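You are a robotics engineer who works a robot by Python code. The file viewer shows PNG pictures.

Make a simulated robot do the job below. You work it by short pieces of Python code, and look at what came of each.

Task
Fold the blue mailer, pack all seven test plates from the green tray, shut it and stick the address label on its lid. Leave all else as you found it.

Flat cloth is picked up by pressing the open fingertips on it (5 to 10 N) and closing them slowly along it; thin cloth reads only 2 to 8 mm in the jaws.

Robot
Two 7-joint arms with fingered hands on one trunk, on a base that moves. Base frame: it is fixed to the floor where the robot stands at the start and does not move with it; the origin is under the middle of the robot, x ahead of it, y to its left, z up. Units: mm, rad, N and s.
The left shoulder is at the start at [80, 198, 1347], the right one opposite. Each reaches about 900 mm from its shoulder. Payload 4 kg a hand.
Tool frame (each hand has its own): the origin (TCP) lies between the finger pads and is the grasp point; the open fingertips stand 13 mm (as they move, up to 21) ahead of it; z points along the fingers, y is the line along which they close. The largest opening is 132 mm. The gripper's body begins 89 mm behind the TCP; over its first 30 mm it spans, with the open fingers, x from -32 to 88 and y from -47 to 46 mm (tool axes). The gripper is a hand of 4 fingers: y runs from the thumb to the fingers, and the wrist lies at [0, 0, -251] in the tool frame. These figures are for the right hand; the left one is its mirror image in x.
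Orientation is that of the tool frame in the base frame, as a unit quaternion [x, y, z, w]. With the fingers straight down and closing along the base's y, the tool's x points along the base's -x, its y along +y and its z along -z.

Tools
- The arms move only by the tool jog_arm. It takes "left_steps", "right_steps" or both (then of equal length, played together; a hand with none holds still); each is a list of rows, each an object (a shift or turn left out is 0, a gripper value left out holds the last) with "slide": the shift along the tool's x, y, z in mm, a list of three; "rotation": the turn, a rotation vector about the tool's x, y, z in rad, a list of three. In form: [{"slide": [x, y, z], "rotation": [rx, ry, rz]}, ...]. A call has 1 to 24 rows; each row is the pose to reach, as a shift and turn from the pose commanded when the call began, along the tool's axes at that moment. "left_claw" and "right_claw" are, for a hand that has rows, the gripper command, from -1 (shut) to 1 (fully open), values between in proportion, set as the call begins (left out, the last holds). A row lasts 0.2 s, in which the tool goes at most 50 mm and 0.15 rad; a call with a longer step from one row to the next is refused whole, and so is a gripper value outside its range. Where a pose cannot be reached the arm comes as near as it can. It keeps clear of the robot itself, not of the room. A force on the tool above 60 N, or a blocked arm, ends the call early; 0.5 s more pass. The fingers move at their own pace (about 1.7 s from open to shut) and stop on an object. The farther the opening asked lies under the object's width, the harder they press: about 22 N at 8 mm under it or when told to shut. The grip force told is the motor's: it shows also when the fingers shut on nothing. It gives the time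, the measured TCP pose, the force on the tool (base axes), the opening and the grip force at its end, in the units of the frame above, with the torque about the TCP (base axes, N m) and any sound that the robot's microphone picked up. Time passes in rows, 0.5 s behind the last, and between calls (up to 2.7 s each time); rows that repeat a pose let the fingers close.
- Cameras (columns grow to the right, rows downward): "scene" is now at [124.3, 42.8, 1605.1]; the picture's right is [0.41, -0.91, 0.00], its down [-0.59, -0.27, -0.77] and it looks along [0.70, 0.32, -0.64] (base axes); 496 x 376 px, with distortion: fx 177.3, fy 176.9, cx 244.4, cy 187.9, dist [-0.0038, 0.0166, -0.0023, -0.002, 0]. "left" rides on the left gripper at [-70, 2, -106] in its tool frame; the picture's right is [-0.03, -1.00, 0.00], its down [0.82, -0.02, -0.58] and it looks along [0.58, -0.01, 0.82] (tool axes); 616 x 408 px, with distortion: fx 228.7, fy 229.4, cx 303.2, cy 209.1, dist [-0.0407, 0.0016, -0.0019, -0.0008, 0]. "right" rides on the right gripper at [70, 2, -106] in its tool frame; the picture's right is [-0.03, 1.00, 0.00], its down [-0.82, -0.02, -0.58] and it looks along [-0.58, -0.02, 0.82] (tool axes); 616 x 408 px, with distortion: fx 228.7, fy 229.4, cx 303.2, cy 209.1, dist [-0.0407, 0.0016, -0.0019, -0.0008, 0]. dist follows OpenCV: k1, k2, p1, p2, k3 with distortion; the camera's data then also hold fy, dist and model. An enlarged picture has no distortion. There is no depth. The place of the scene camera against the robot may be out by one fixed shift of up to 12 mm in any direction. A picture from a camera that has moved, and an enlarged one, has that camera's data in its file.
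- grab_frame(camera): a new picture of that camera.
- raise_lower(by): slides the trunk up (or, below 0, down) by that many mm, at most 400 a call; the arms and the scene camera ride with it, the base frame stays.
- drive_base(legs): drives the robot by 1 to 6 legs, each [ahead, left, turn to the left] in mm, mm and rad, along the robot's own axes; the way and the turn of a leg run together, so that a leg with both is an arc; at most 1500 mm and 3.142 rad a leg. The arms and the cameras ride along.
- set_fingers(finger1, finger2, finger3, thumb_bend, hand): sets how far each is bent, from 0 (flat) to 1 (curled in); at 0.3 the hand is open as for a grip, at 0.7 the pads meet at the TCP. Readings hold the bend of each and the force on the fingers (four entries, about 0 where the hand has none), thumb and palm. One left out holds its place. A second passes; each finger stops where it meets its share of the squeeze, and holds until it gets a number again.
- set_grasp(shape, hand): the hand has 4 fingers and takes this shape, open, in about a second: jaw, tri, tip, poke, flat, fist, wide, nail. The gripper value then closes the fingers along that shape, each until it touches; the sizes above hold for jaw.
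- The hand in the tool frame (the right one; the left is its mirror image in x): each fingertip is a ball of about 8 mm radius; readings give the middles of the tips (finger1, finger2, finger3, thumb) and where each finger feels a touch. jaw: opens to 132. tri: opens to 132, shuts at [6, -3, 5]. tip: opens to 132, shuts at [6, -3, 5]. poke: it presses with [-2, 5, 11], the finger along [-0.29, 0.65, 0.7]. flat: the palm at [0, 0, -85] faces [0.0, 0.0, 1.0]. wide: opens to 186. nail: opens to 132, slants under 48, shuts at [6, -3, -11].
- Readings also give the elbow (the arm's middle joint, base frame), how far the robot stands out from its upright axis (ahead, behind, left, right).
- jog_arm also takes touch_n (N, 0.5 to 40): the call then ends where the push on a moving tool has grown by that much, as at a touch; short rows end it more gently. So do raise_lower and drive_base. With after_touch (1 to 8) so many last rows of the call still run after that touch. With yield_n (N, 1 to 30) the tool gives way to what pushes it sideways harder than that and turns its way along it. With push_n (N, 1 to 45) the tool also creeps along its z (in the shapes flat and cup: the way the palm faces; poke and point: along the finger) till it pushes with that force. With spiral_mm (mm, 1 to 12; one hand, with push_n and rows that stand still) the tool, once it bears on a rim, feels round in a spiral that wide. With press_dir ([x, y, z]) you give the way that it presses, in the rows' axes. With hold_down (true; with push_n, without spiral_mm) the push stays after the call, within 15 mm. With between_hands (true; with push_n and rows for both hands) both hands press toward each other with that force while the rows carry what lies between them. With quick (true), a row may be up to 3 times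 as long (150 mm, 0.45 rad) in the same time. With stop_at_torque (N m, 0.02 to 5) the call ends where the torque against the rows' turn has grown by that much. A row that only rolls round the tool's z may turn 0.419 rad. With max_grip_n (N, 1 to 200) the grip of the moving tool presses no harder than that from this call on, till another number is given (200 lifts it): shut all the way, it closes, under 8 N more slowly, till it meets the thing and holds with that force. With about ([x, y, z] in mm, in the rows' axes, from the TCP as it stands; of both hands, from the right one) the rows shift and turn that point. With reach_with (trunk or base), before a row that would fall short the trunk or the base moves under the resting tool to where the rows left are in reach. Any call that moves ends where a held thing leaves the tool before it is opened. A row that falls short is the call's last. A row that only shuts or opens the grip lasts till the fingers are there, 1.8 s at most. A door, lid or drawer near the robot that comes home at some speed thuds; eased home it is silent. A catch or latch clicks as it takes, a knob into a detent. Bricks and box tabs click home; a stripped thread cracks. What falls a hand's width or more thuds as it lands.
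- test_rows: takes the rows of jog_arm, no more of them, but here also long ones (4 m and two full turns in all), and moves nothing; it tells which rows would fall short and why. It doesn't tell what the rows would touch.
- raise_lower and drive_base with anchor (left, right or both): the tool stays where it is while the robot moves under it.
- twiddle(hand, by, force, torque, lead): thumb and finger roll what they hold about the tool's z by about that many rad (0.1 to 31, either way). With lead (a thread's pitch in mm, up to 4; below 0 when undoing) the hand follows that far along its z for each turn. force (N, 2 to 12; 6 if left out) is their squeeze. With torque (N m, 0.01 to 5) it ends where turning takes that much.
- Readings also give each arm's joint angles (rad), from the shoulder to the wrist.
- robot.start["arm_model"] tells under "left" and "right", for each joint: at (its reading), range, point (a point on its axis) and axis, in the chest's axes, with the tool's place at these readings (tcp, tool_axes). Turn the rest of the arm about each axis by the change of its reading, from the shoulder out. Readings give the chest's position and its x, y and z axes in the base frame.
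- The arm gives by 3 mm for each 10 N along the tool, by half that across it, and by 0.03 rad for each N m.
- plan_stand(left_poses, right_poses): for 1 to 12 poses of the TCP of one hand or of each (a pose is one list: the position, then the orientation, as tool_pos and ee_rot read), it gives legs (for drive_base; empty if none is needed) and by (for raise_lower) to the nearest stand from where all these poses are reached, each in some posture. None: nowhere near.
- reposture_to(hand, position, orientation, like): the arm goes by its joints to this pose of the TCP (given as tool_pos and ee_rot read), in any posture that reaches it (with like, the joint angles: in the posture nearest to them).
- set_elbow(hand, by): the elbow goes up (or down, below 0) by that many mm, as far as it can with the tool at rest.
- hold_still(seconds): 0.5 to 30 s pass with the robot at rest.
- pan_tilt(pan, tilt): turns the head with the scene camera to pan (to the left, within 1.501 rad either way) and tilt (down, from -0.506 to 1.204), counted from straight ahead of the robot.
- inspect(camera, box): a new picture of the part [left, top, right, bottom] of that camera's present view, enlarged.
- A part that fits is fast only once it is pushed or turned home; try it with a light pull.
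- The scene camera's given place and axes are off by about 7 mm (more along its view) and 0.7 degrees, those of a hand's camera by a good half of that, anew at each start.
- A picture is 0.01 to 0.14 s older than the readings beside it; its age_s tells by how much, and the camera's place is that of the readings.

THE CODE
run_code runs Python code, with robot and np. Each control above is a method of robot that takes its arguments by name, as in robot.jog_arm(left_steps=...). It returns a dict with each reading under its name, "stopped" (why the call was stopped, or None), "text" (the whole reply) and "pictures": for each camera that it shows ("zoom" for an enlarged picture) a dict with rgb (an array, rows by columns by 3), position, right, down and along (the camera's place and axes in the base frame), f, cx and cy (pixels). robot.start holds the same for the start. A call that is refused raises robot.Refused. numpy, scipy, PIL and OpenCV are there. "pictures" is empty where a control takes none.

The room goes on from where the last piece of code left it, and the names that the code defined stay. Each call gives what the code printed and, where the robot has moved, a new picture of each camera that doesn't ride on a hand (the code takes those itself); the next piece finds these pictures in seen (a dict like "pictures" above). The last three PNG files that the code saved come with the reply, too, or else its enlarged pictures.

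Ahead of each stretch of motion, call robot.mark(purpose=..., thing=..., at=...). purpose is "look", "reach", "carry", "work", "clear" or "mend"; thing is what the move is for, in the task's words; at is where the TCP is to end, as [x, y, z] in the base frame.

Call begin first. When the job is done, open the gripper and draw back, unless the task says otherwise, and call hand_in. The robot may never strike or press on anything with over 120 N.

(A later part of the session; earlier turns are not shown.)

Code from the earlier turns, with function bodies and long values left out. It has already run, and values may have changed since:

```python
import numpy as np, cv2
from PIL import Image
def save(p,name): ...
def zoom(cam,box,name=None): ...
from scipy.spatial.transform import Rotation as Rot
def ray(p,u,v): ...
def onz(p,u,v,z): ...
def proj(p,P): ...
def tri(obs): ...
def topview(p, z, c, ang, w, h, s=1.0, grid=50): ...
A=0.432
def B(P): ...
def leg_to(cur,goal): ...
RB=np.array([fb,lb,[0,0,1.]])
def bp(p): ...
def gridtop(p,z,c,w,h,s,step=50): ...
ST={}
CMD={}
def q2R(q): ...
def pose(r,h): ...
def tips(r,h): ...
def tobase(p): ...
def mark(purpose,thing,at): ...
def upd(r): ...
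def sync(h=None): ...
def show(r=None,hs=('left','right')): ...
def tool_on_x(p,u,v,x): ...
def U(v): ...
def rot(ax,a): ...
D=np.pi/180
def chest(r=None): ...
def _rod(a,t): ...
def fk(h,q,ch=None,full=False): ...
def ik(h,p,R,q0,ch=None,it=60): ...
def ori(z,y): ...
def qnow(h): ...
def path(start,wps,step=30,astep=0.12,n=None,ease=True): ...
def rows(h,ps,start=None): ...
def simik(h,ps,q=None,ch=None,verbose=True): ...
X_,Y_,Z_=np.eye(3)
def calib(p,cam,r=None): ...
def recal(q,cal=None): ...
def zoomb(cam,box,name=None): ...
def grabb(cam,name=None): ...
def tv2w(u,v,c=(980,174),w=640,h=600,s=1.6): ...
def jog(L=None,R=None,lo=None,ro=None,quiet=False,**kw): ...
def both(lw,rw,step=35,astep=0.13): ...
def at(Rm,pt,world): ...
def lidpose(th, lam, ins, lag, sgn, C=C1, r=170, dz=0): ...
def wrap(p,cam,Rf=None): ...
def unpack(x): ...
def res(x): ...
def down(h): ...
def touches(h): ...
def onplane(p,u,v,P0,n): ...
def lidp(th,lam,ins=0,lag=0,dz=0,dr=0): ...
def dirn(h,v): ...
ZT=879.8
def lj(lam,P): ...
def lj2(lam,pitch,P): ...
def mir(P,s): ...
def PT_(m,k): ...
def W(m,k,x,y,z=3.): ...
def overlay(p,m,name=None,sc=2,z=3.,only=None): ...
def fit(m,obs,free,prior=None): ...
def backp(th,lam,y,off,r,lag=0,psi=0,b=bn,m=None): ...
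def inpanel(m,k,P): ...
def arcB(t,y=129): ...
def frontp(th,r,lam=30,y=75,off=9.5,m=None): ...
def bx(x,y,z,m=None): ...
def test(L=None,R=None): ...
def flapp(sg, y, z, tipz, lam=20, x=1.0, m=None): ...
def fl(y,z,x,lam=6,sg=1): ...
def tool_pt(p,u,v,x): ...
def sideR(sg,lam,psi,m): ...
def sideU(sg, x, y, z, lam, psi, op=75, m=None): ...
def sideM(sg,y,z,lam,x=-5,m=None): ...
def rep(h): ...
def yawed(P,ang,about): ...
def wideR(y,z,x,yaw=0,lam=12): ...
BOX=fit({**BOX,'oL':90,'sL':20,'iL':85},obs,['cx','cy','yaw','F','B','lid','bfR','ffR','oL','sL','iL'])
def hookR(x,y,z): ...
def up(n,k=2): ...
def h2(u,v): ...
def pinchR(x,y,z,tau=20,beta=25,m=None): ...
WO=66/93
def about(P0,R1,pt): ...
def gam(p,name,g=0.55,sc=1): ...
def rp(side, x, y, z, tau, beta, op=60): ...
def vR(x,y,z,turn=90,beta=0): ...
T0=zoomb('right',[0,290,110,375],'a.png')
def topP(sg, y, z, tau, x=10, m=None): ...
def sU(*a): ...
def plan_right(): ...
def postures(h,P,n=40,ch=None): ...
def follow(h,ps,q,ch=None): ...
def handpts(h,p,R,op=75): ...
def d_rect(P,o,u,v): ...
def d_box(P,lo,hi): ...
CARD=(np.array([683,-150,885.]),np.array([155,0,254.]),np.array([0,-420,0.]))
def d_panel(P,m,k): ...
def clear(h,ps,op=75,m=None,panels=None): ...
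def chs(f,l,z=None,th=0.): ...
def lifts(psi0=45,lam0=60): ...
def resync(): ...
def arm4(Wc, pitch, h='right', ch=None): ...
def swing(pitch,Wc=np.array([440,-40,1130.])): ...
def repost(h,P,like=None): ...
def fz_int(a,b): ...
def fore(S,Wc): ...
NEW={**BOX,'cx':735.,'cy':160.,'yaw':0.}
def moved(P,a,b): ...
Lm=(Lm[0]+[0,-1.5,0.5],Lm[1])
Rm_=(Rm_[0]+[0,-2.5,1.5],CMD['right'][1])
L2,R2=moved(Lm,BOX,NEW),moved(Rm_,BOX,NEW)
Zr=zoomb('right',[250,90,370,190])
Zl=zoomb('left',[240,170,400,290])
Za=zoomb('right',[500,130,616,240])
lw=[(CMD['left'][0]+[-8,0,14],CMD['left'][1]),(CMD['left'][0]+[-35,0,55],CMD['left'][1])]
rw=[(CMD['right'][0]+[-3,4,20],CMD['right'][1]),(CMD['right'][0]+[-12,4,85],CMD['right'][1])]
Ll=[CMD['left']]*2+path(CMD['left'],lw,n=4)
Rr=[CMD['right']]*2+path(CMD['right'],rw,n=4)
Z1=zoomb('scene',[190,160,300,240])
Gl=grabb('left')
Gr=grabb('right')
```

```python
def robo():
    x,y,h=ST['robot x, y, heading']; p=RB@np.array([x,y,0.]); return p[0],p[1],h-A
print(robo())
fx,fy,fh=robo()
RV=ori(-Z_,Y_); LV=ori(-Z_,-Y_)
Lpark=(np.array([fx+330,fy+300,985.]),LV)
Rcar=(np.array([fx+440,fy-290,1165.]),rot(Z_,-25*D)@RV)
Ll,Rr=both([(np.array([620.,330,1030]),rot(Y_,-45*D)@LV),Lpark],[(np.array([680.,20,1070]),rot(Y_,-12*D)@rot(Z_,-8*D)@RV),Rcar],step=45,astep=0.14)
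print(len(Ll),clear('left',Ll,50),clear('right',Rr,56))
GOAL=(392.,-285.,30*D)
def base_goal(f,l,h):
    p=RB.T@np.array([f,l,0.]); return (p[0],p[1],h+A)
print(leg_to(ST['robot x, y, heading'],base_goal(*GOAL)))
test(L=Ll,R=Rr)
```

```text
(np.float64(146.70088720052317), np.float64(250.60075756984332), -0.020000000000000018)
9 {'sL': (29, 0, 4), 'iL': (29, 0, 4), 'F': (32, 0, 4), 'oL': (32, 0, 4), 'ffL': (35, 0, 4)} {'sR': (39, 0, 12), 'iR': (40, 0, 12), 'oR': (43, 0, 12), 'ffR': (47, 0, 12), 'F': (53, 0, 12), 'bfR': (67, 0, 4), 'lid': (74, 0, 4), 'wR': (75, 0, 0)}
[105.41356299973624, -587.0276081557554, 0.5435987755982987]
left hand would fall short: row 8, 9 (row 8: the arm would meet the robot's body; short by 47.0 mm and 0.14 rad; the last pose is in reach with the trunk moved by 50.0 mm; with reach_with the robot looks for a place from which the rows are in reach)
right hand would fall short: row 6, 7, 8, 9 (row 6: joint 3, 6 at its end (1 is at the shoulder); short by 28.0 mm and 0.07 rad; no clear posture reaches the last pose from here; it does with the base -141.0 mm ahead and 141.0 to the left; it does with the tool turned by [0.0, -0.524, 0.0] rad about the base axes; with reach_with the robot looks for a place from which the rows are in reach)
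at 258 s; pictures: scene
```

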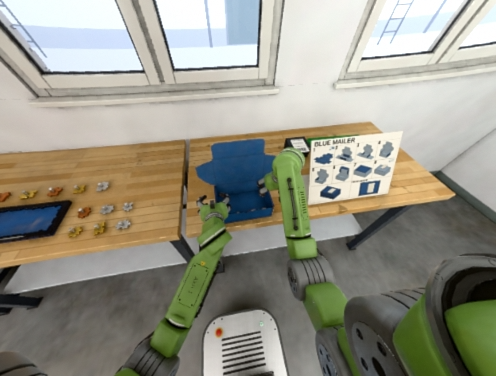

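```python
def tiltR(Rv,az,t):
    # lean so that the fingers point toward azimuth az (deg) by t (deg)
    return rot(np.array([np.sin(az*D),-np.cos(az*D),0]),t*D)@Rv
for Lp_,Rc_ in [((335,320,935),(505,-300,1160,30)),((345,350,940),(520,-320,1155,28)),((360,380,950),(540,-330,1155,28))]:
    Lpark=(np.array([fx+Lp_[0],fy+Lp_[1],Lp_[2]]),LV)
    Rcar=(np.array([fx+Rc_[0],fy+Rc_[1],Rc_[2]]),tiltR(rot(Z_,-25*D)@RV,-15,Rc_[3]))
    Ll,Rr=both([(np.array([620.,345,1020]),rot(Y_,-42*D)@LV),Lpark],[(np.array([690.,15,1075]),rot(Y_,-24*D)@rot(Z_,-8*D)@RV),Rcar],step=45,astep=0.14)
    print(len(Ll),clear('left',Ll[2:],50),clear('right',Rr[2:],56))
    if test(L=Ll,R=Rr): break
# sweep of both hands during the drive
def ride(P,a,b,dz=0):
    R=rot(Z_,b[2]-a[2]); return (np.array([b[0],b[1],dz])+R@(P[0]-np.array([a[0],a[1],0])),R@P[1])
def arc(cur,leg,t):
    x,y,h=cur; u,v,th=np.array(leg)*t
    V=np.eye(2) if abs(th)<1e-6 else np.array([[np.sin(th),-(1-np.cos(th))],[1-np.cos(th),np.sin(th)]])/th
    d=np.array([[np.cos(h),-np.sin(h)],[np.sin(h),np.cos(h)]])@V@np.array([u,v]); return (x+d[0],y+d[1],h+th)
leg=leg_to(robo(),GOAL); cs=[arc(robo(),leg,t) for t in np.linspace(0,1,16)]
print('L',clear('left',[ride(Lpark,robo(),c,72) for c in cs],50),ride(Lpark,robo(),cs[-1],72)[0].round())
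print('R',clear('right',[ride(Rcar,robo(),c,72) for c in cs],56),ride(Rcar,robo(),cs[-1],72)[0].round())
q,e,a=ik('right',*Rcar,qnow('right')); print(fk('right',q,full=True)[2].round())
```

```text
10 {'oL': (62, 0, 4), 'F': (63, 0, 4), 'ffL': (64, 0, 4), 'sL': (64, 0, 4), 'iL': (67, 0, 4)} {'sR': (71, 0, 12), 'iR': (72, 0, 12), 'oR': (73, 0, 12), 'ffR': (77, 0, 12), 'F': (78, 0, 12)}
every row is in reach
L {} [ 513.  162. 1007.]
R {'card': (69, 10, 8)} [ 979. -281. 1232.]
[[ 222.   51. 1455.]
 [ 222.   51. 1355.]
 [ 161.   64. 1199.]
 [ 323.   29. 1155.]
 [ 409.   10. 1212.]
 [ 530.  -17. 1378.]
 [ 564.  -26. 1317.]]
at 258 s; pictures: scene
```

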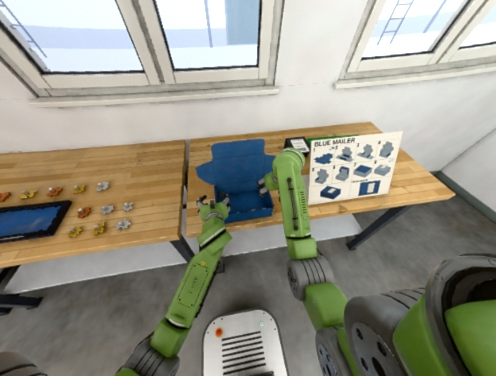

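```python
mark('reach','test plates in the green tray',[1090,-490,1150])
r=jog(L=Ll,R=Rr,ro=70*WO)
if not r['stopped']:
    up_=ST['trunk travel left (down, up)'][1]; print(up_)
    upd(robot.raise_lower(by=float(up_))); sync(); print(chest()[0],ST['stopped'])
    r=upd(robot.drive_base(legs=[leg_to(ST['robot x, y, heading'],base_goal(*GOAL))])); sync(); show(); print(robo(),chest()[0])
    Gs=grabb('scene'); Gr=grabb('right'); gam(Gr,'a.png',0.9,sc=2)
    print(proj(Gs,[[940,-300,890],[1170,-330,890],[1150,-700,890],[930,-680,890]]).round())
```

```text
t 260.7 stopped: None
left p [480.7 570.4 934.2] z [-0. -0. -1.] y [-0. -1.  0.] F [ 0.4 -0.6  0. ] open 49.8 grip 0.1 ff [0.0, 0.0, 0.1, 0.0, 0.0, 0.1]
right p [ 652.   -49.1 1161.3] z [ 0.48 -0.12 -0.87] y [0.4  0.91 0.09] F [-0.9  0.1 -0.3] open 69.2 grip 0.0 ff [0.0, 0.0, 0.0, 0.0, 0.0, 0.1]
  | left joints allow a turn about the tool's z of: [2.269, 0.0] | right joints allow a turn about the tool's z of: [3.316, -2.793]
75.0
[ 146.72860511  251.13856024 1426.2       ] None
t 266.4 stopped: None
left p [ 524.6  143.3 1010.3] z [-0. -0. -1.] y [ 0.5  -0.87 -0.  ] F [ 1.2  0.2 -0.1] open 49.8 grip 0.1 ff [0.0, 0.1, 0.1, 0.0, 0.1, 0.1]
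right p [ 980.1 -308.2 1235.6] z [ 0.48  0.13 -0.87] y [-0.1   0.99  0.09] F [ 0.1 -0.4 -0.4] open 69.2 grip 0.1 ff [0.0, 0.0, 0.0, 0.1, 0.0, 0.0]
(np.float64(391.37590924618394), np.float64(-299.69751026947614), 0.506) [ 394.47711893 -300.13625679 1426.9       ]
[[284. 227.]
 [298. 193.]
 [372. 216.]
 [371. 257.]]
at 266 s; pictures: scene, a.png
```

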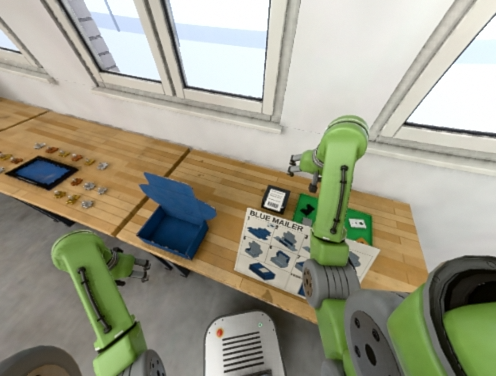

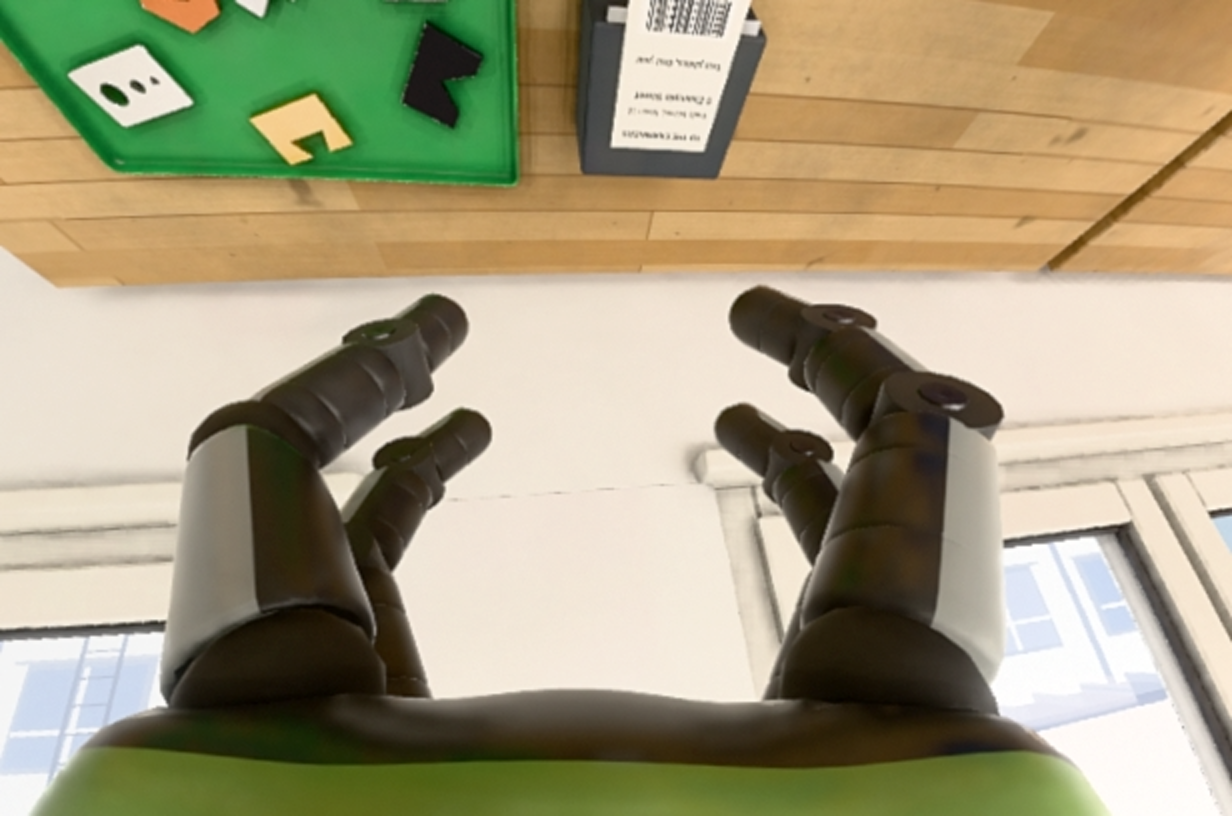

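```python
R_a=grabb('right'); R_az=zoomb('right',[10,0,270,100]); R_lab=zoomb('right',[280,0,400,95]); S_lab=zoomb('scene',[255,178,305,218])
def armclear(q,h='right',ch=None):
    p,R,P,AX=fk(h,q,ch,True); Wc=p-251*R[:,2]
    pts=np.concatenate([np.linspace(P[1],P[2],6),np.linspace(P[2],P[3],8),np.linspace(P[3],Wc,40)])
    return round(float(d_rect(pts,*CARD).min()))
Pov=(np.array([1015.,-470,1140]),rot(Z_,-10*D)@RV)
Rr=path(CMD['right'],[Pov],step=40,astep=0.13); print(len(Rr))
w,Q=follow('right',Rr,qnow('right')); print(w,[armclear(q) for q in Q],clear('right',Rr,60,panels=[]))
if test(R=Rr):
    r=jog(R=Rr,ro=100*WO); print(qnow('right').round(2),armclear(qnow('right')))
    R_b=grabb('right'); gam(R_b,'a.png',0.9,sc=2)
    R_bz=zoomb('right',[150,0,440,190],'b.png'); up('b.png')
    Gl=grabb('left')
Image.fromarray(gridtop(R_az,ZT+11,(1060,-500),440,300,2.5)).save('c.png')
```

```text
6
0.03867489595781754 [195, 192, 187, 182, 176, 173] {}
every row is in reach
t 268.7 stopped: None
right p [1016.1 -468.6 1140.8] z [-0.  0. -1.] y [0.17 0.99 0.  ] F [0.3 0.3 0.3] open 99.1 grip 0.0 ff [0.1, 0.0, 0.0, 0.1, 0.0, 0.0]
  | right joints allow a turn about the tool's z of: [3.316, -2.793]
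[ 0.58  0.    1.49  0.56  1.25 -2.81 -0.22] 174
at 269 s; pictures: scene, a.png, b.png, c.png
```

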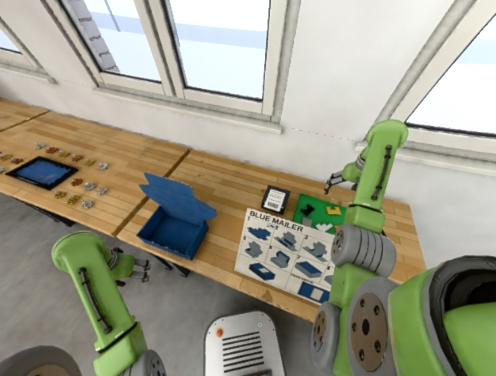

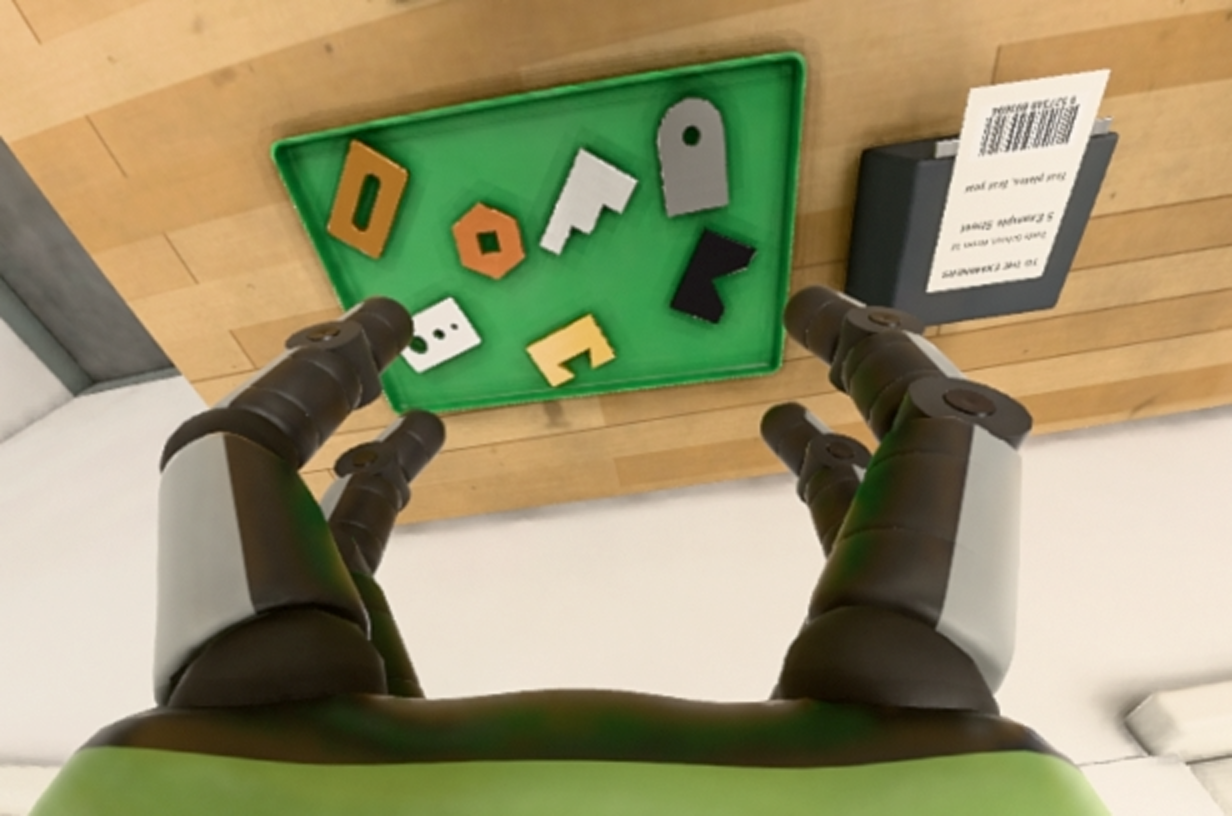

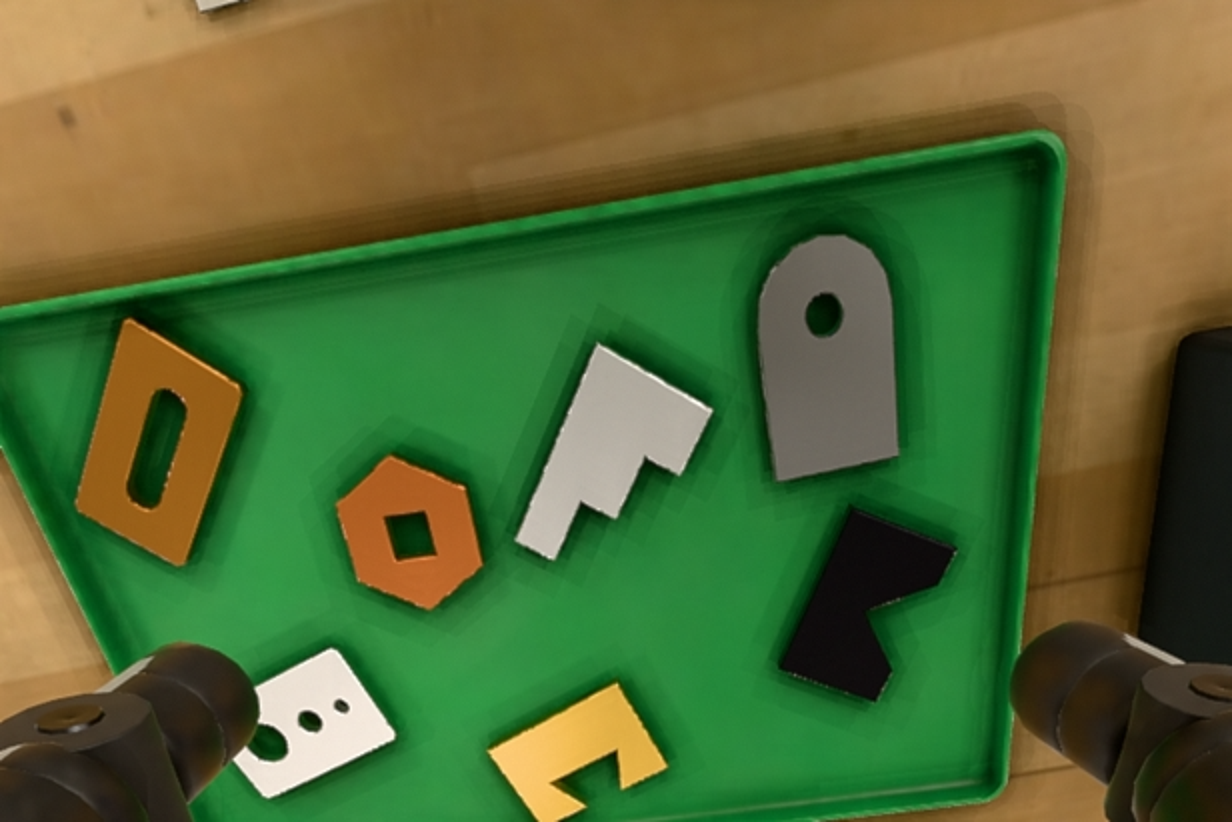

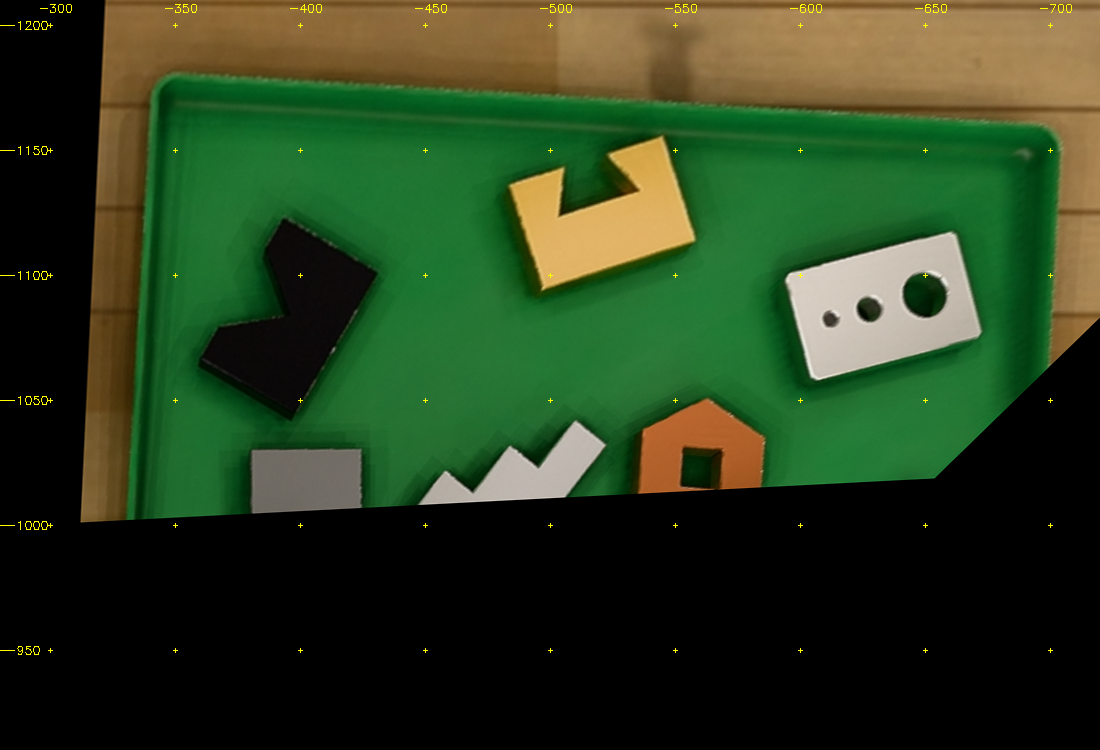

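```python
def gA(u,v): return proj(R_az,[1060+(375-v)/2.5,-500-(u-550)/2.5,ZT+11])[0]
def gT(u,v): return proj(T0,[1090+(418-v)/2.2,-470-(u-572)/2.2,ZT+14])[0]
cor=[((618,683),(541,291),(606,430)),((487,752),(695,240),(735,386)),((667,767),(508,185),(574,342)),((777,481),(361,449),(450,565)),((899,456),(251,451),(354,565)),((515,541),(605,445),(660,561)),((553,560),(576,420),(634,541)),((779,667),(377,273),(462,412)),((430,610),(708,399),(750,523)),((397,735),(786,274),(813,417))]
for b,a,t in cor:
    X1,e1=tri([(R_bz,*h2(*b)),(R_az,*gA(*a)),(T0,*gT(*t))]); X2,e2=tri([(R_bz,*h2(*b)),(T0,*gT(*t))]); print(X1.round(1),e1,X2.round(1),e2)
# thickness from T0: bottom corner of brass plate vs top corner
top=tri([(R_bz,*h2(618,683)),(T0,*gT(606,430))])[0]
o,d=ray(T0,*gT(558,463)); t=((top-o)[:2]@d[:2])/(d[:2]@d[:2]); print('bottom',(o+t*d).round(1),top.round(1))
rim=tri([(R_bz,*h2(1055,140)),(T0,*gT(272,722))]); print('rim',rim)
Zw=zoomb('right',[125,20,415,215]); Image.fromarray(gridtop(Zw,ZT+11,(1055,-515),420,280,2.8)).save('c.png')
```

```text
[1094.  -496.7  890.4] [1.1, 0.1, 1.1] [1094.  -496.8  890.4] [1.1, 1.1]
[1114.8 -558.7  889.6] [0.2, 0.1, 0.1] [1114.8 -558.7  889.6] [0.2, 0.2]
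[1136.4 -484.   889.8] [0.7, 0.5, 1.1] [1136.3 -484.2  889.7] [0.9, 0.9]
[1030.3 -423.8  890.8] [0.8, 0.6, 0.6] [1030.2 -423.3  890.7] [0.6, 0.6]
[1030.3 -379.9  890.5] [0.9, 0.7, 0.2] [1030.5 -379.6  890.5] [0.6, 0.6]
[1032.4 -522.2  890.2] [0.1, 0.2, 0.0] [1032.5 -522.1  890.2] [0.0, 0.0]
[1042.  -510.2  890.3] [0.4, 0.4, 0.3] [1041.8 -510.   890.2] [0.2, 0.2]
[1101.3 -430.7  890.1] [0.1, 0.3, 0.2] [1101.3 -430.5  890.1] [0.1, 0.1]
[1050.4 -562.8  890.5] [1.0, 0.5, 0.9] [1050.3 -562.4  890.5] [0.9, 0.9]
[1100.1 -594.2  890. ] [0.6, 0.8, 0.3] [1099.6 -593.8  889.9] [0.0, 0.0]
bottom [1093.7 -497.   883. ] [1094.  -496.8  890.4]
rim (array([ 950.94958493, -331.03472781,  894.86319709]), [0.7, 0.7])
at 269 s; pictures: c.png
```

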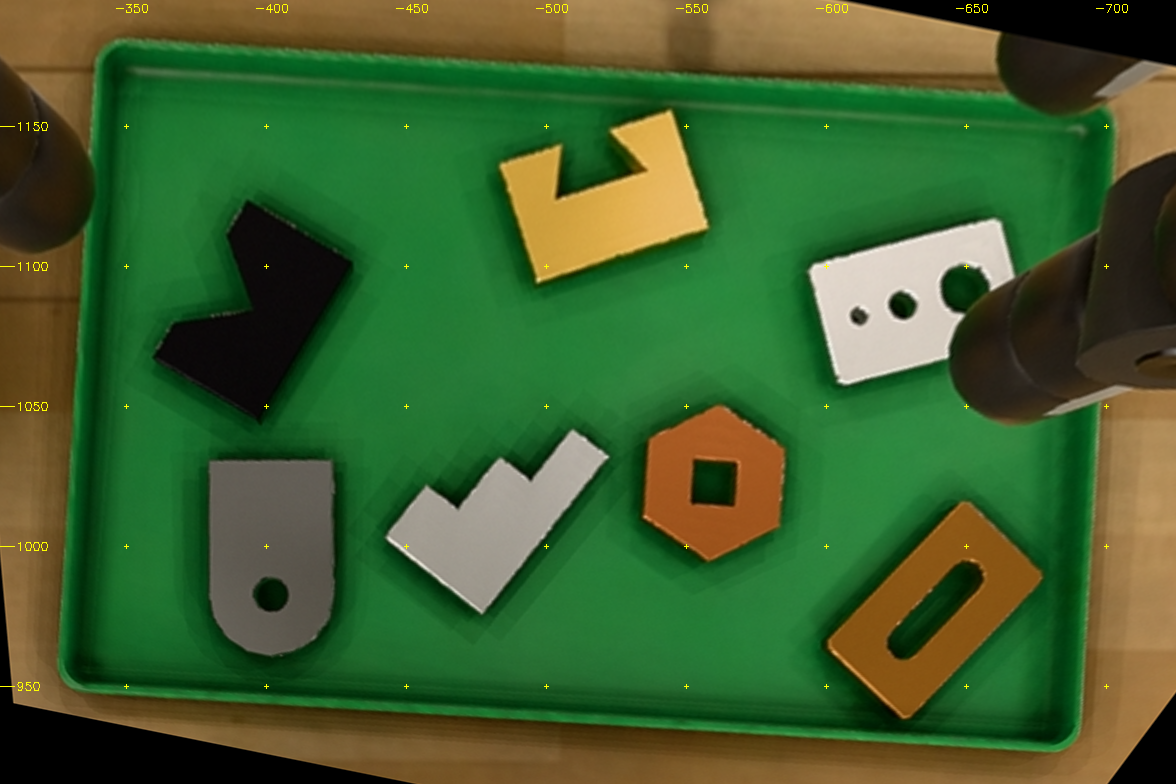

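```python
def gp(u,v): return (1055+(392-v)/2.8,-515-(u-588)/2.8)
PLT={k:np.array([gp(*c) for c in v]) for k,v in dict(
U=[(500,163),(561,145),(557,198),(646,170),(611,130),(671,110),(708,228),(538,284)],
holes=[(808,268),(1000,218),(1032,332),(840,385)],
V=[(247,200),(353,262),(261,422),(153,357),(175,323),(250,310),(228,237)],
D=[(209,461),(333,461),(333,595),(315,640),(271,657),(227,640),(210,595)],
step=[(387,537),(427,486),(458,508),(500,457),(531,480),(574,430),(609,456),(483,613)],
hex=[(720,404),(786,446),(782,524),(710,562),(644,520),(648,441)],
slot=[(965,500),(1043,576),(905,720),(827,645)]).items()}
ZP=890.3; ZF=882.6
TRAY=np.array([(1174.5,-345),(1153.4,-700),(931,-687),(952,-332)])
def yawR(az): return ori(-Z_,[np.cos(az*D),np.sin(az*D),0])   # closing direction (tool y) at azimuth az
def drawpl(p,name,sc=2,g=None,keys=None):
    im=cv2.resize(p['rgb'],None,fx=sc,fy=sc,interpolation=cv2.INTER_CUBIC)
    def poly(P,col):
        if ((P-p['position'])@p['along']).min()<20: return
        uv=(proj(p,P)+.5)*sc-.5
        if np.abs(uv).max()<1e4: cv2.polylines(im,[(uv*16).round().astype(np.int32)],True,col,1,cv2.LINE_AA,4)
    for k in (keys or PLT): poly(np.c_[PLT[k],np.full(len(PLT[k]),ZP)],(255,0,255))
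    if g is not None:
        (c,R),op=g
        for x in (-18,18):
            for s in (-1,1):
                t=c+R@np.array([x,s*(op/2+8),5]); a=np.linspace(0,2*np.pi,17)[:-1]
                poly(np.c_[t[0]+7*np.cos(a),t[1]+7*np.sin(a),np.full(16,ZP)],(0,255,255))
    Image.fromarray(im).save(name)
GR={'U':((1122.5,-521.6),107.7,71)}
c,az,op=GR['U']; Pg=(np.array([*c,895.6]),yawR(az)); Ph=(Pg[0]+[0,0,45],Pg[1])
Rr=path(CMD['right'],[(np.array([1105.,-513,1030]),yawR(az-6)),Ph],step=42)
w,Q=follow('right',Rr+[Pg],qnow('right')); print(len(Rr),w,[armclear(q) for q in Q],Q[-1].round(2))
if test(R=Rr+[Pg]):
    mark('reach','brass test plate',Pg[0])
    r=jog(R=Rr,ro=op*WO); print(qnow('right').round(2),armclear(qnow('right')),chest()[0])
    Gr=grabb('right'); drawpl(Gr,'a.png',g=(Pg,op))
    Gl=grabb('left'); Zs=zoomb('scene',[280,150,440,290],'c.png'); up('c.png')
```

```text
7 0.08306515321713602 [158, 128, 105, 94, 85, 80, 82, 88] [ 0.66  0.87 -0.04  0.58  0.51 -1.69 -1.52]
every row is in reach
t 271.1 stopped: None
right p [1123.7 -520.5  941.6] z [-0. -0. -1.] y [-0.31  0.95 -0.  ] F [0.6 0.2 0.3] open 70.6 grip 0.0 ff [0.0, 0.0, 0.1, 0.0, 0.0, 0.0]
  | right joints allow a turn about the tool's z of: [4.538, -1.571]
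[ 0.66  0.66  0.37  0.53  0.61 -1.89 -1.43] 91 [ 394.03012927 -300.15040767 1422.6       ]
at 271 s; pictures: scene, a.png, c.png
```

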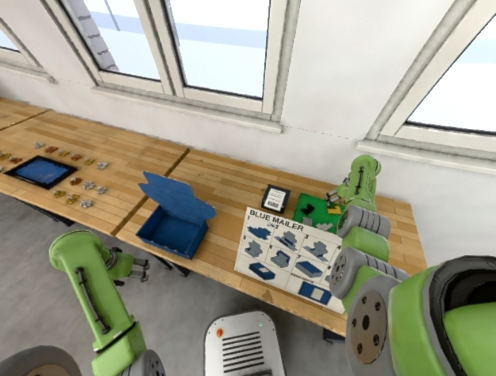

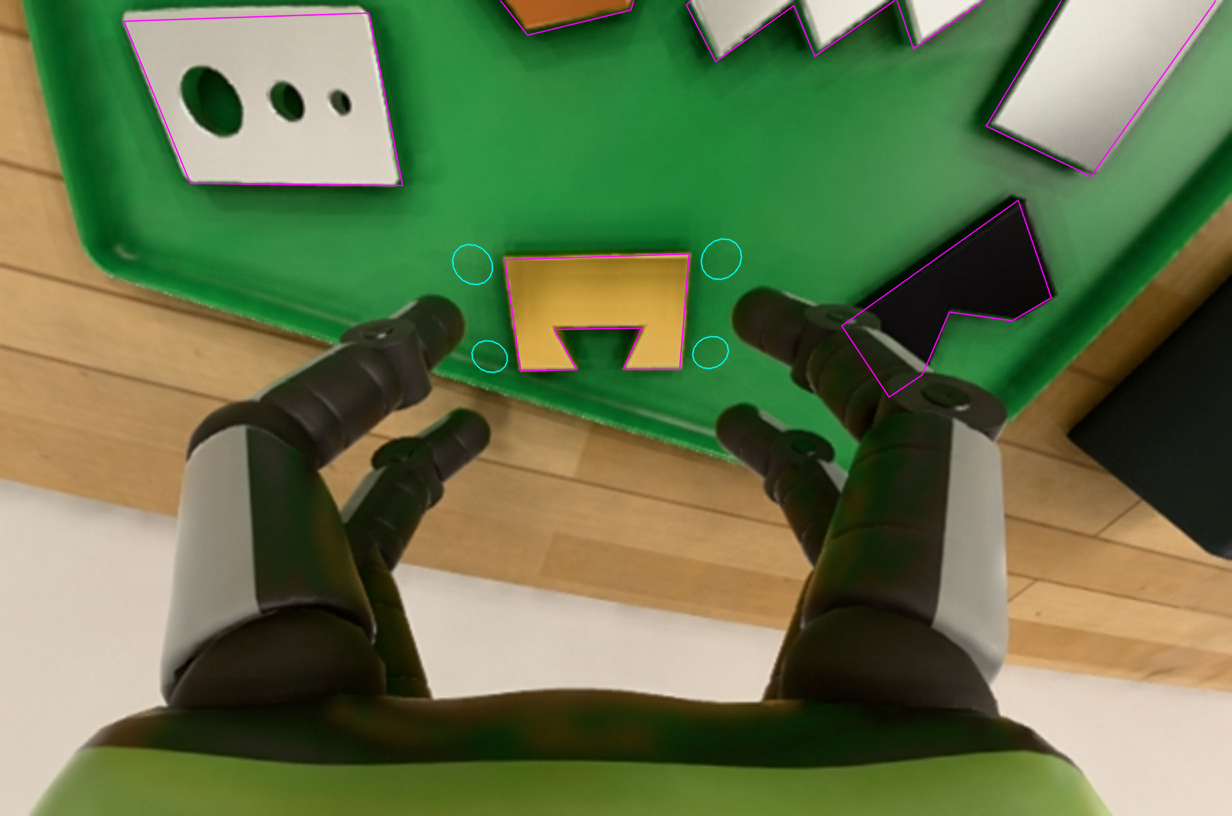

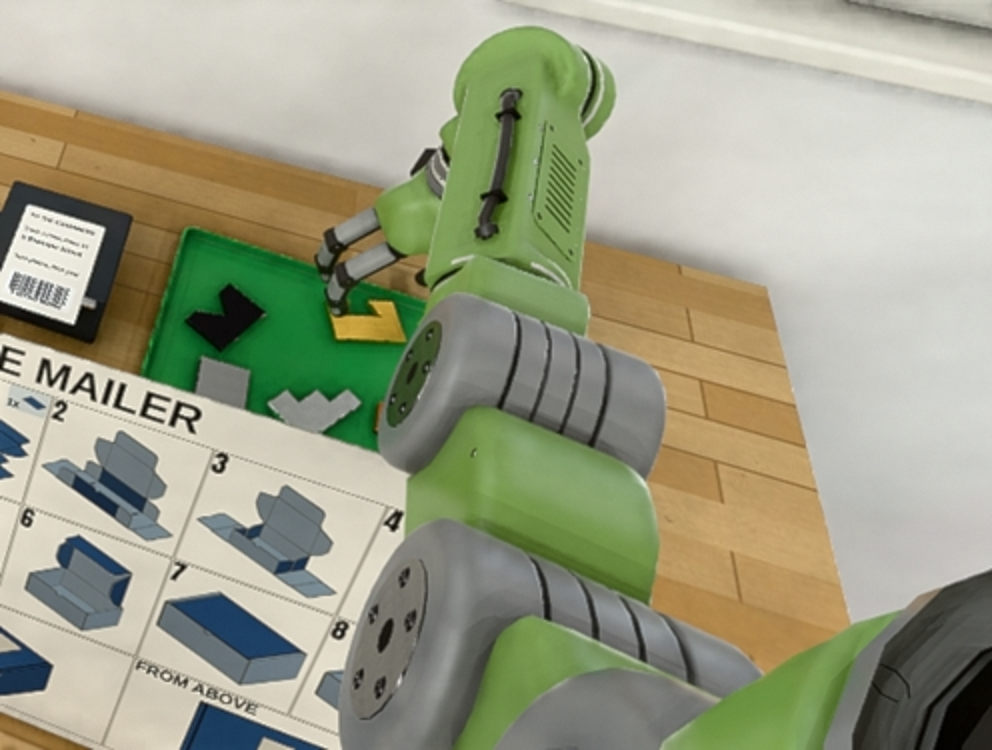

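```python
Pg=(Pg[0]+[-1.0,-0.8,0],Pg[1])
Rr=[(Pg[0]+[0,0,dz],Pg[1]) for dz in (32,16,6,1.5,0)]
r=jog(R=Rr); print(np.round(tips(ST,'right'),1).tolist(),armclear(qnow('right')))
if not r['stopped'] and np.linalg.norm(ST['right_force'])<6:
    r=jog(R=[Pg]*3,ro=0,max_grip_n=10); print(np.round(tips(ST,'right'),1).tolist(),ST['right_fingertips'])
Gr=grabb('right'); drawpl(Gr,'a.png',g=(Pg,op))
```

```text
t 272.4 stopped: None
right p [1123.  -520.8  897.7] z [ 0.  0. -1.] y [-0.31  0.95  0.  ] F [-0.4  0.6  4.6] open 70.5 grip 0.0 ff [1.5, 1.3, 2.6, 0.0, 0.0, 0.0]
  | right_touch: [[20.0, 44.5, 14.1], [-16.9, 44.0, 13.8], [-19.8, -44.7, 11.0], -] | right joints allow a turn about the tool's z of: [4.538, -1.396]
[[1092.9, -484.5, 892.3], [1126.7, -473.7, 892.5], [1153.8, -556.8, 892.9], [1119.2, -568.3, 892.2]] 88
t 273.8 stopped: None
right p [1122.6 -521.4  897.3] z [ 0.  0. -1.] y [-0.31  0.95  0.  ] F [0.2 0.6 4. ] open 57.9 grip 9.8 ff [7.9, 7.9, 7.5, 0.1, 8.4, 0.1]
  | left_mean force: [-0.1, 0.13, -0.01] | right_mean force: [-0.37, -0.5, 4.25] | right_touch: [[17.8, 31.9, 6.9], [-17.8, 32.0, 7.6], [-17.6, -31.3, 7.0], [18.0, -31.2, 6.4]] | right joints allow a turn about the tool's z of: [4.538, -1.396]
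[[1093.4, -491.5, 892.2], [1128.2, -480.3, 892.4], [1151.4, -551.9, 892.3], [1116.6, -561.3, 891.9]] [[18.7, 37.4, 5.0], [-17.9, 37.4, 5.0], [-18.1, -37.8, 5.1], [17.9, -36.1, 5.3]]
at 274 s; pictures: scene, a.png
```

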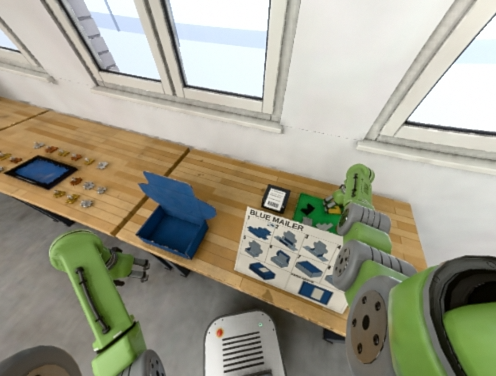

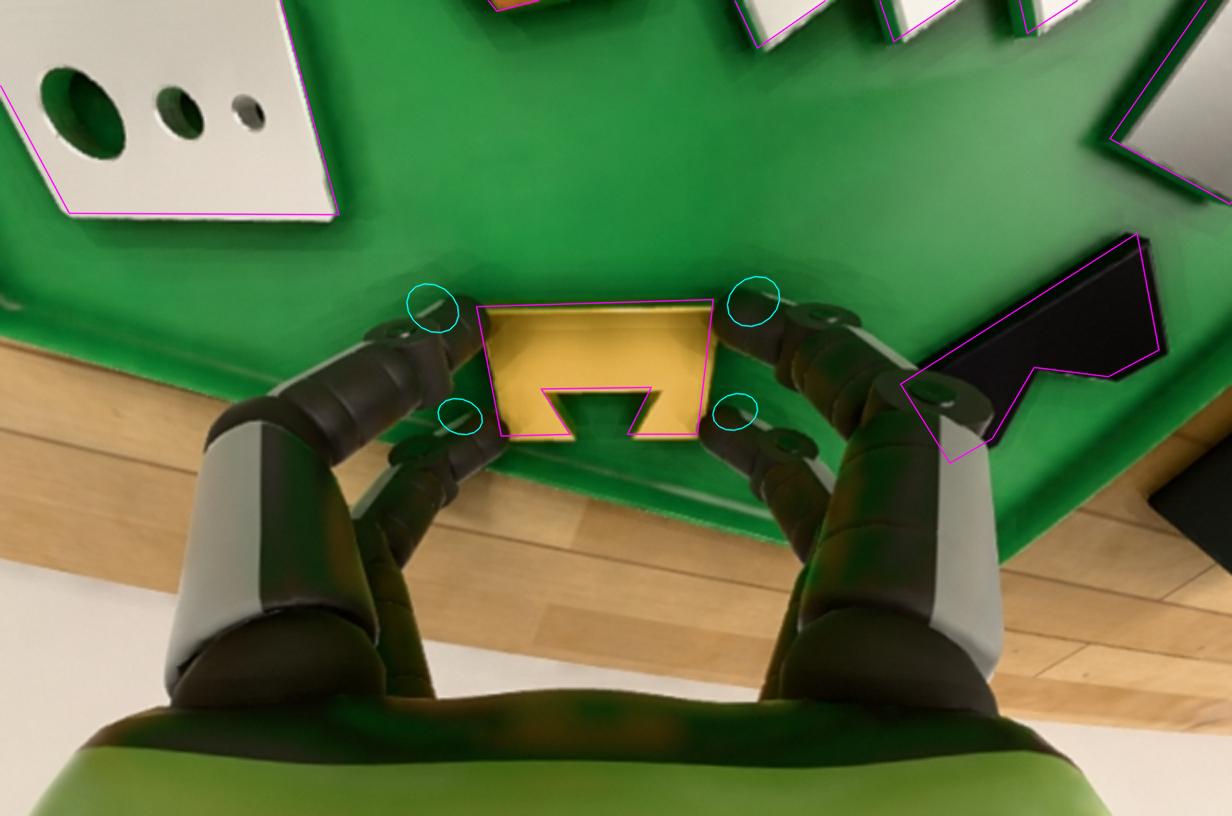

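```python
from scipy.interpolate import PchipInterpolator
def spath(start,wps,step=44,astep=0.135,v0=0.45,v1=0.35):
    # smooth curve through the waypoints, eased at both ends
    P=[start]+list(wps); L=[0]
    for a,b in zip(P[:-1],P[1:]): L.append(L[-1]+max(np.linalg.norm(b[0]-a[0])/step,np.linalg.norm(Rot.from_matrix(a[1].T@b[1]).as_rotvec())/astep,1e-3))
    from scipy.spatial.transform import Slerp
    f=PchipInterpolator(L,np.array([p for p,R in P])); sl=Slerp(L,Rot.from_matrix([R for p,R in P]))
    s=np.linspace(0,L[-1],400); X=f(s); Rs=sl(s)
    d=np.maximum(np.linalg.norm(np.diff(X,axis=0),axis=1)/step,(Rs[:-1].inv()*Rs[1:]).magnitude()/astep); c=np.r_[0,np.cumsum(d)]
    n=3
    while True:
        w=np.ones(n); w[0]=v0; w[-1]=v1
        if n>6: w[1]=(1+v0)/2+0.1; w[-2]=(1+v1)/2+0.1
        if w.sum()>=c[-1]: break
        n+=1
    t=np.interp(np.cumsum(w)/w.sum()*c[-1],c,s); t[-1]=L[-1]
    return [(f(v),sl(min(v,L[-1])).as_matrix()) for v in t]
def shoulder(h='right'): return fk(h,qnow(h),full=True)[2][1]
def over(az0,az1):
    # waypoints from above the tray, over the card's left corner, to above the mailer
    S=shoulder(); out=[]
    for (f,l,z,t,k) in [(945,-215,1168,12,0.45),(850,-105,1180,16,0.65),(765,-25,1150,14,0.8)]:
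        a=np.degrees(np.arctan2(l-S[1],f-S[0])); out.append((np.array([f,l,z],float),tiltR(yawR(az0+k*(az1-az0)),a,t)))
    return out
def dropP(y,zt,x=-8,az=180,t=0):
    p=bx(x,y,0); p[2]=zt; S=shoulder(); return (p,tiltR(yawR(az+BOX['yaw']),np.degrees(np.arctan2(p[1]-S[1],p[0]-S[0])),t))
Z1=zoomb('scene',[125,160,235,270]); overlay(Z1,BOX,'c.png')
Pd=dropP(-68,897.8)
L1=[(Pg[0]+[0,0,dz],Pg[1]) for dz in (7,20)]
C=spath(L1[-1],[(Pg[0]+[-15,20,110],Pg[1]),(np.array([1040.,-380,1110]),tiltR(yawR(az+12),5,5))]+over(az,180)+[(Pd[0]+[-3,-12,150],Pd[1]),(Pd[0]+[0,0,75],Pd[1]),(Pd[0]+[0,0,6],Pd[1])],v0=0.6)
w,Q=follow('right',C,qnow('right')); print(len(C),round(w,1),min(armclear(q) for q in Q),clear('right',C,60))
if test(R=L1+C):
    mark('carry','brass test plate',Pd[0])
    r=jog(R=L1+[L1[-1]]); Gr=grabb('right'); drawpl(Gr,'a.png')
```

```text
26 0.1 89 {'base': (8, 25, 0), 'F': (8, 25, 6), 'bench': (11, 25, 0), 'iR': (15, 25, 10), 'tuck': (17, 19, 2), 'sR': (17, 24, 10), 'ffR': (20, 25, 14), 'bfR': (20, 25, 10), 'oR': (21, 25, 10), 'card': (24, 13, 12), 'B': (24, 25, 2), 'lid': (24, 19, 1), 'wR': (27, 19, 1)}
every row is in reach
t 274.8 stopped: None
right p [1119.8 -521.4  916.4] z [-0.  0. -1.] y [-0.31  0.95  0.  ] F [ 0.1  0.4 -1.2] open 47.1 grip 9.3 ff [7.9, 7.2, 8.1, 0.0, 6.7, 0.1]
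  | right_touch: [[21.2, 31.2, 13.0], [-20.7, 31.7, 13.7], [-18.2, -33.0, 13.7], [18.6, -32.7, 13.2]] | right joints allow a turn about the tool's z of: [4.538, -1.571]
at 275 s; pictures: scene, c.png, a.png
```

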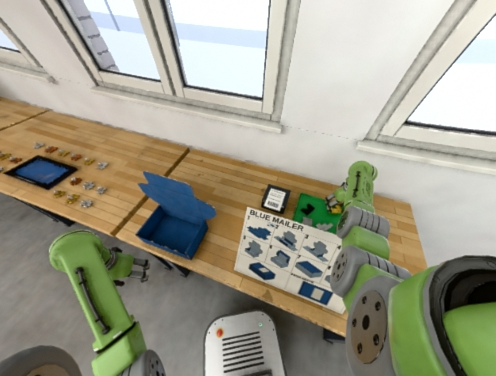

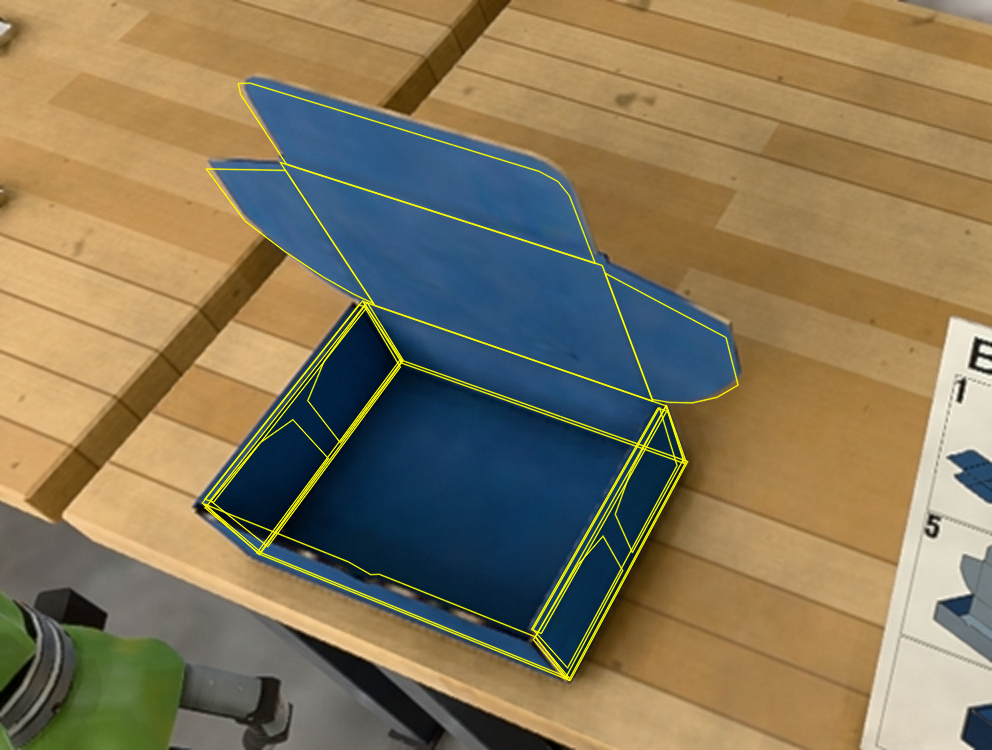

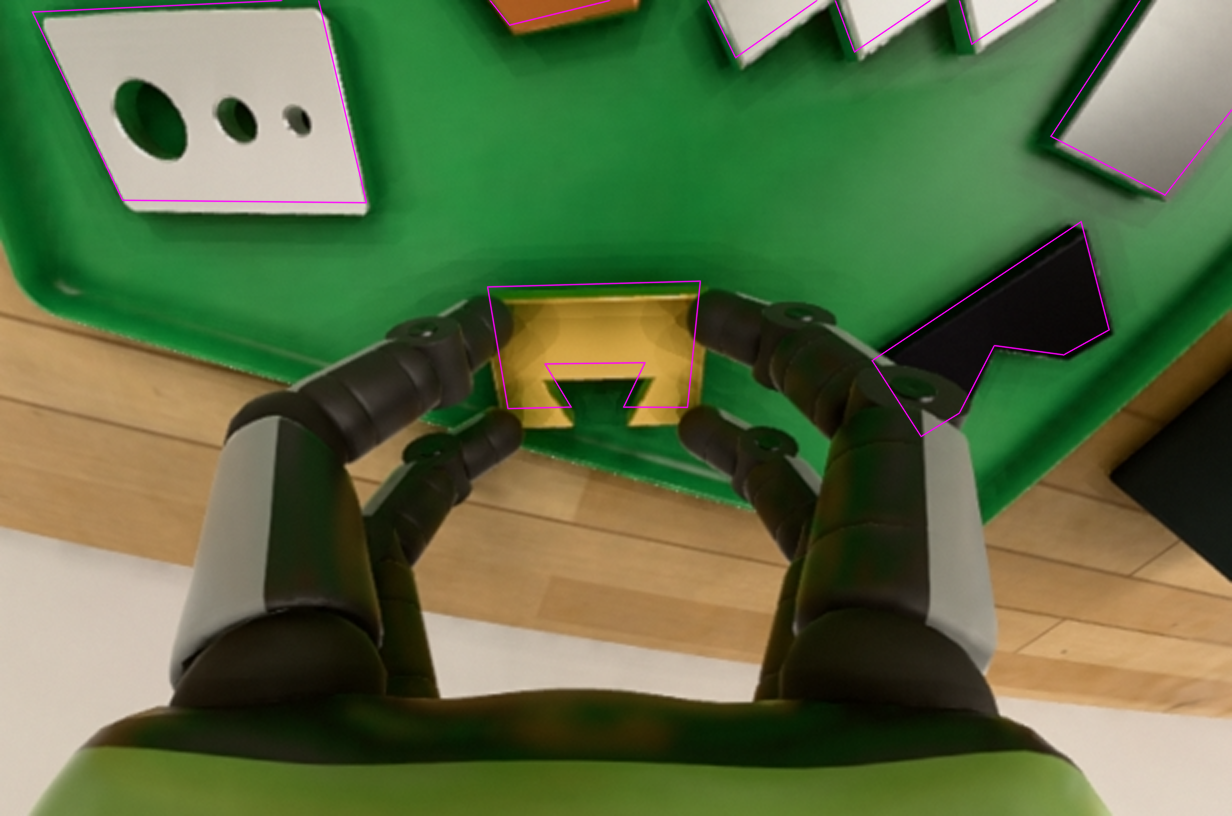

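```python
print(ST['right_fingertips'],ST['right_bend'])
Zr=zoomb('right',[220,125,390,240]); gam(Zr,'a.png',0.7,sc=2)
Zs=zoomb('scene',[322,198,352,222]); gam(Zs,'c.png',0.7,sc=2)
```

```text
[[18.2, 31.3, 4.8], [-17.9, 31.2, 5.9], [-17.1, -31.5, 5.2], [17.1, -30.0, 5.0]] [0.56, 0.56, 0.55, 0.56]
at 275 s; pictures: a.png, c.png
```

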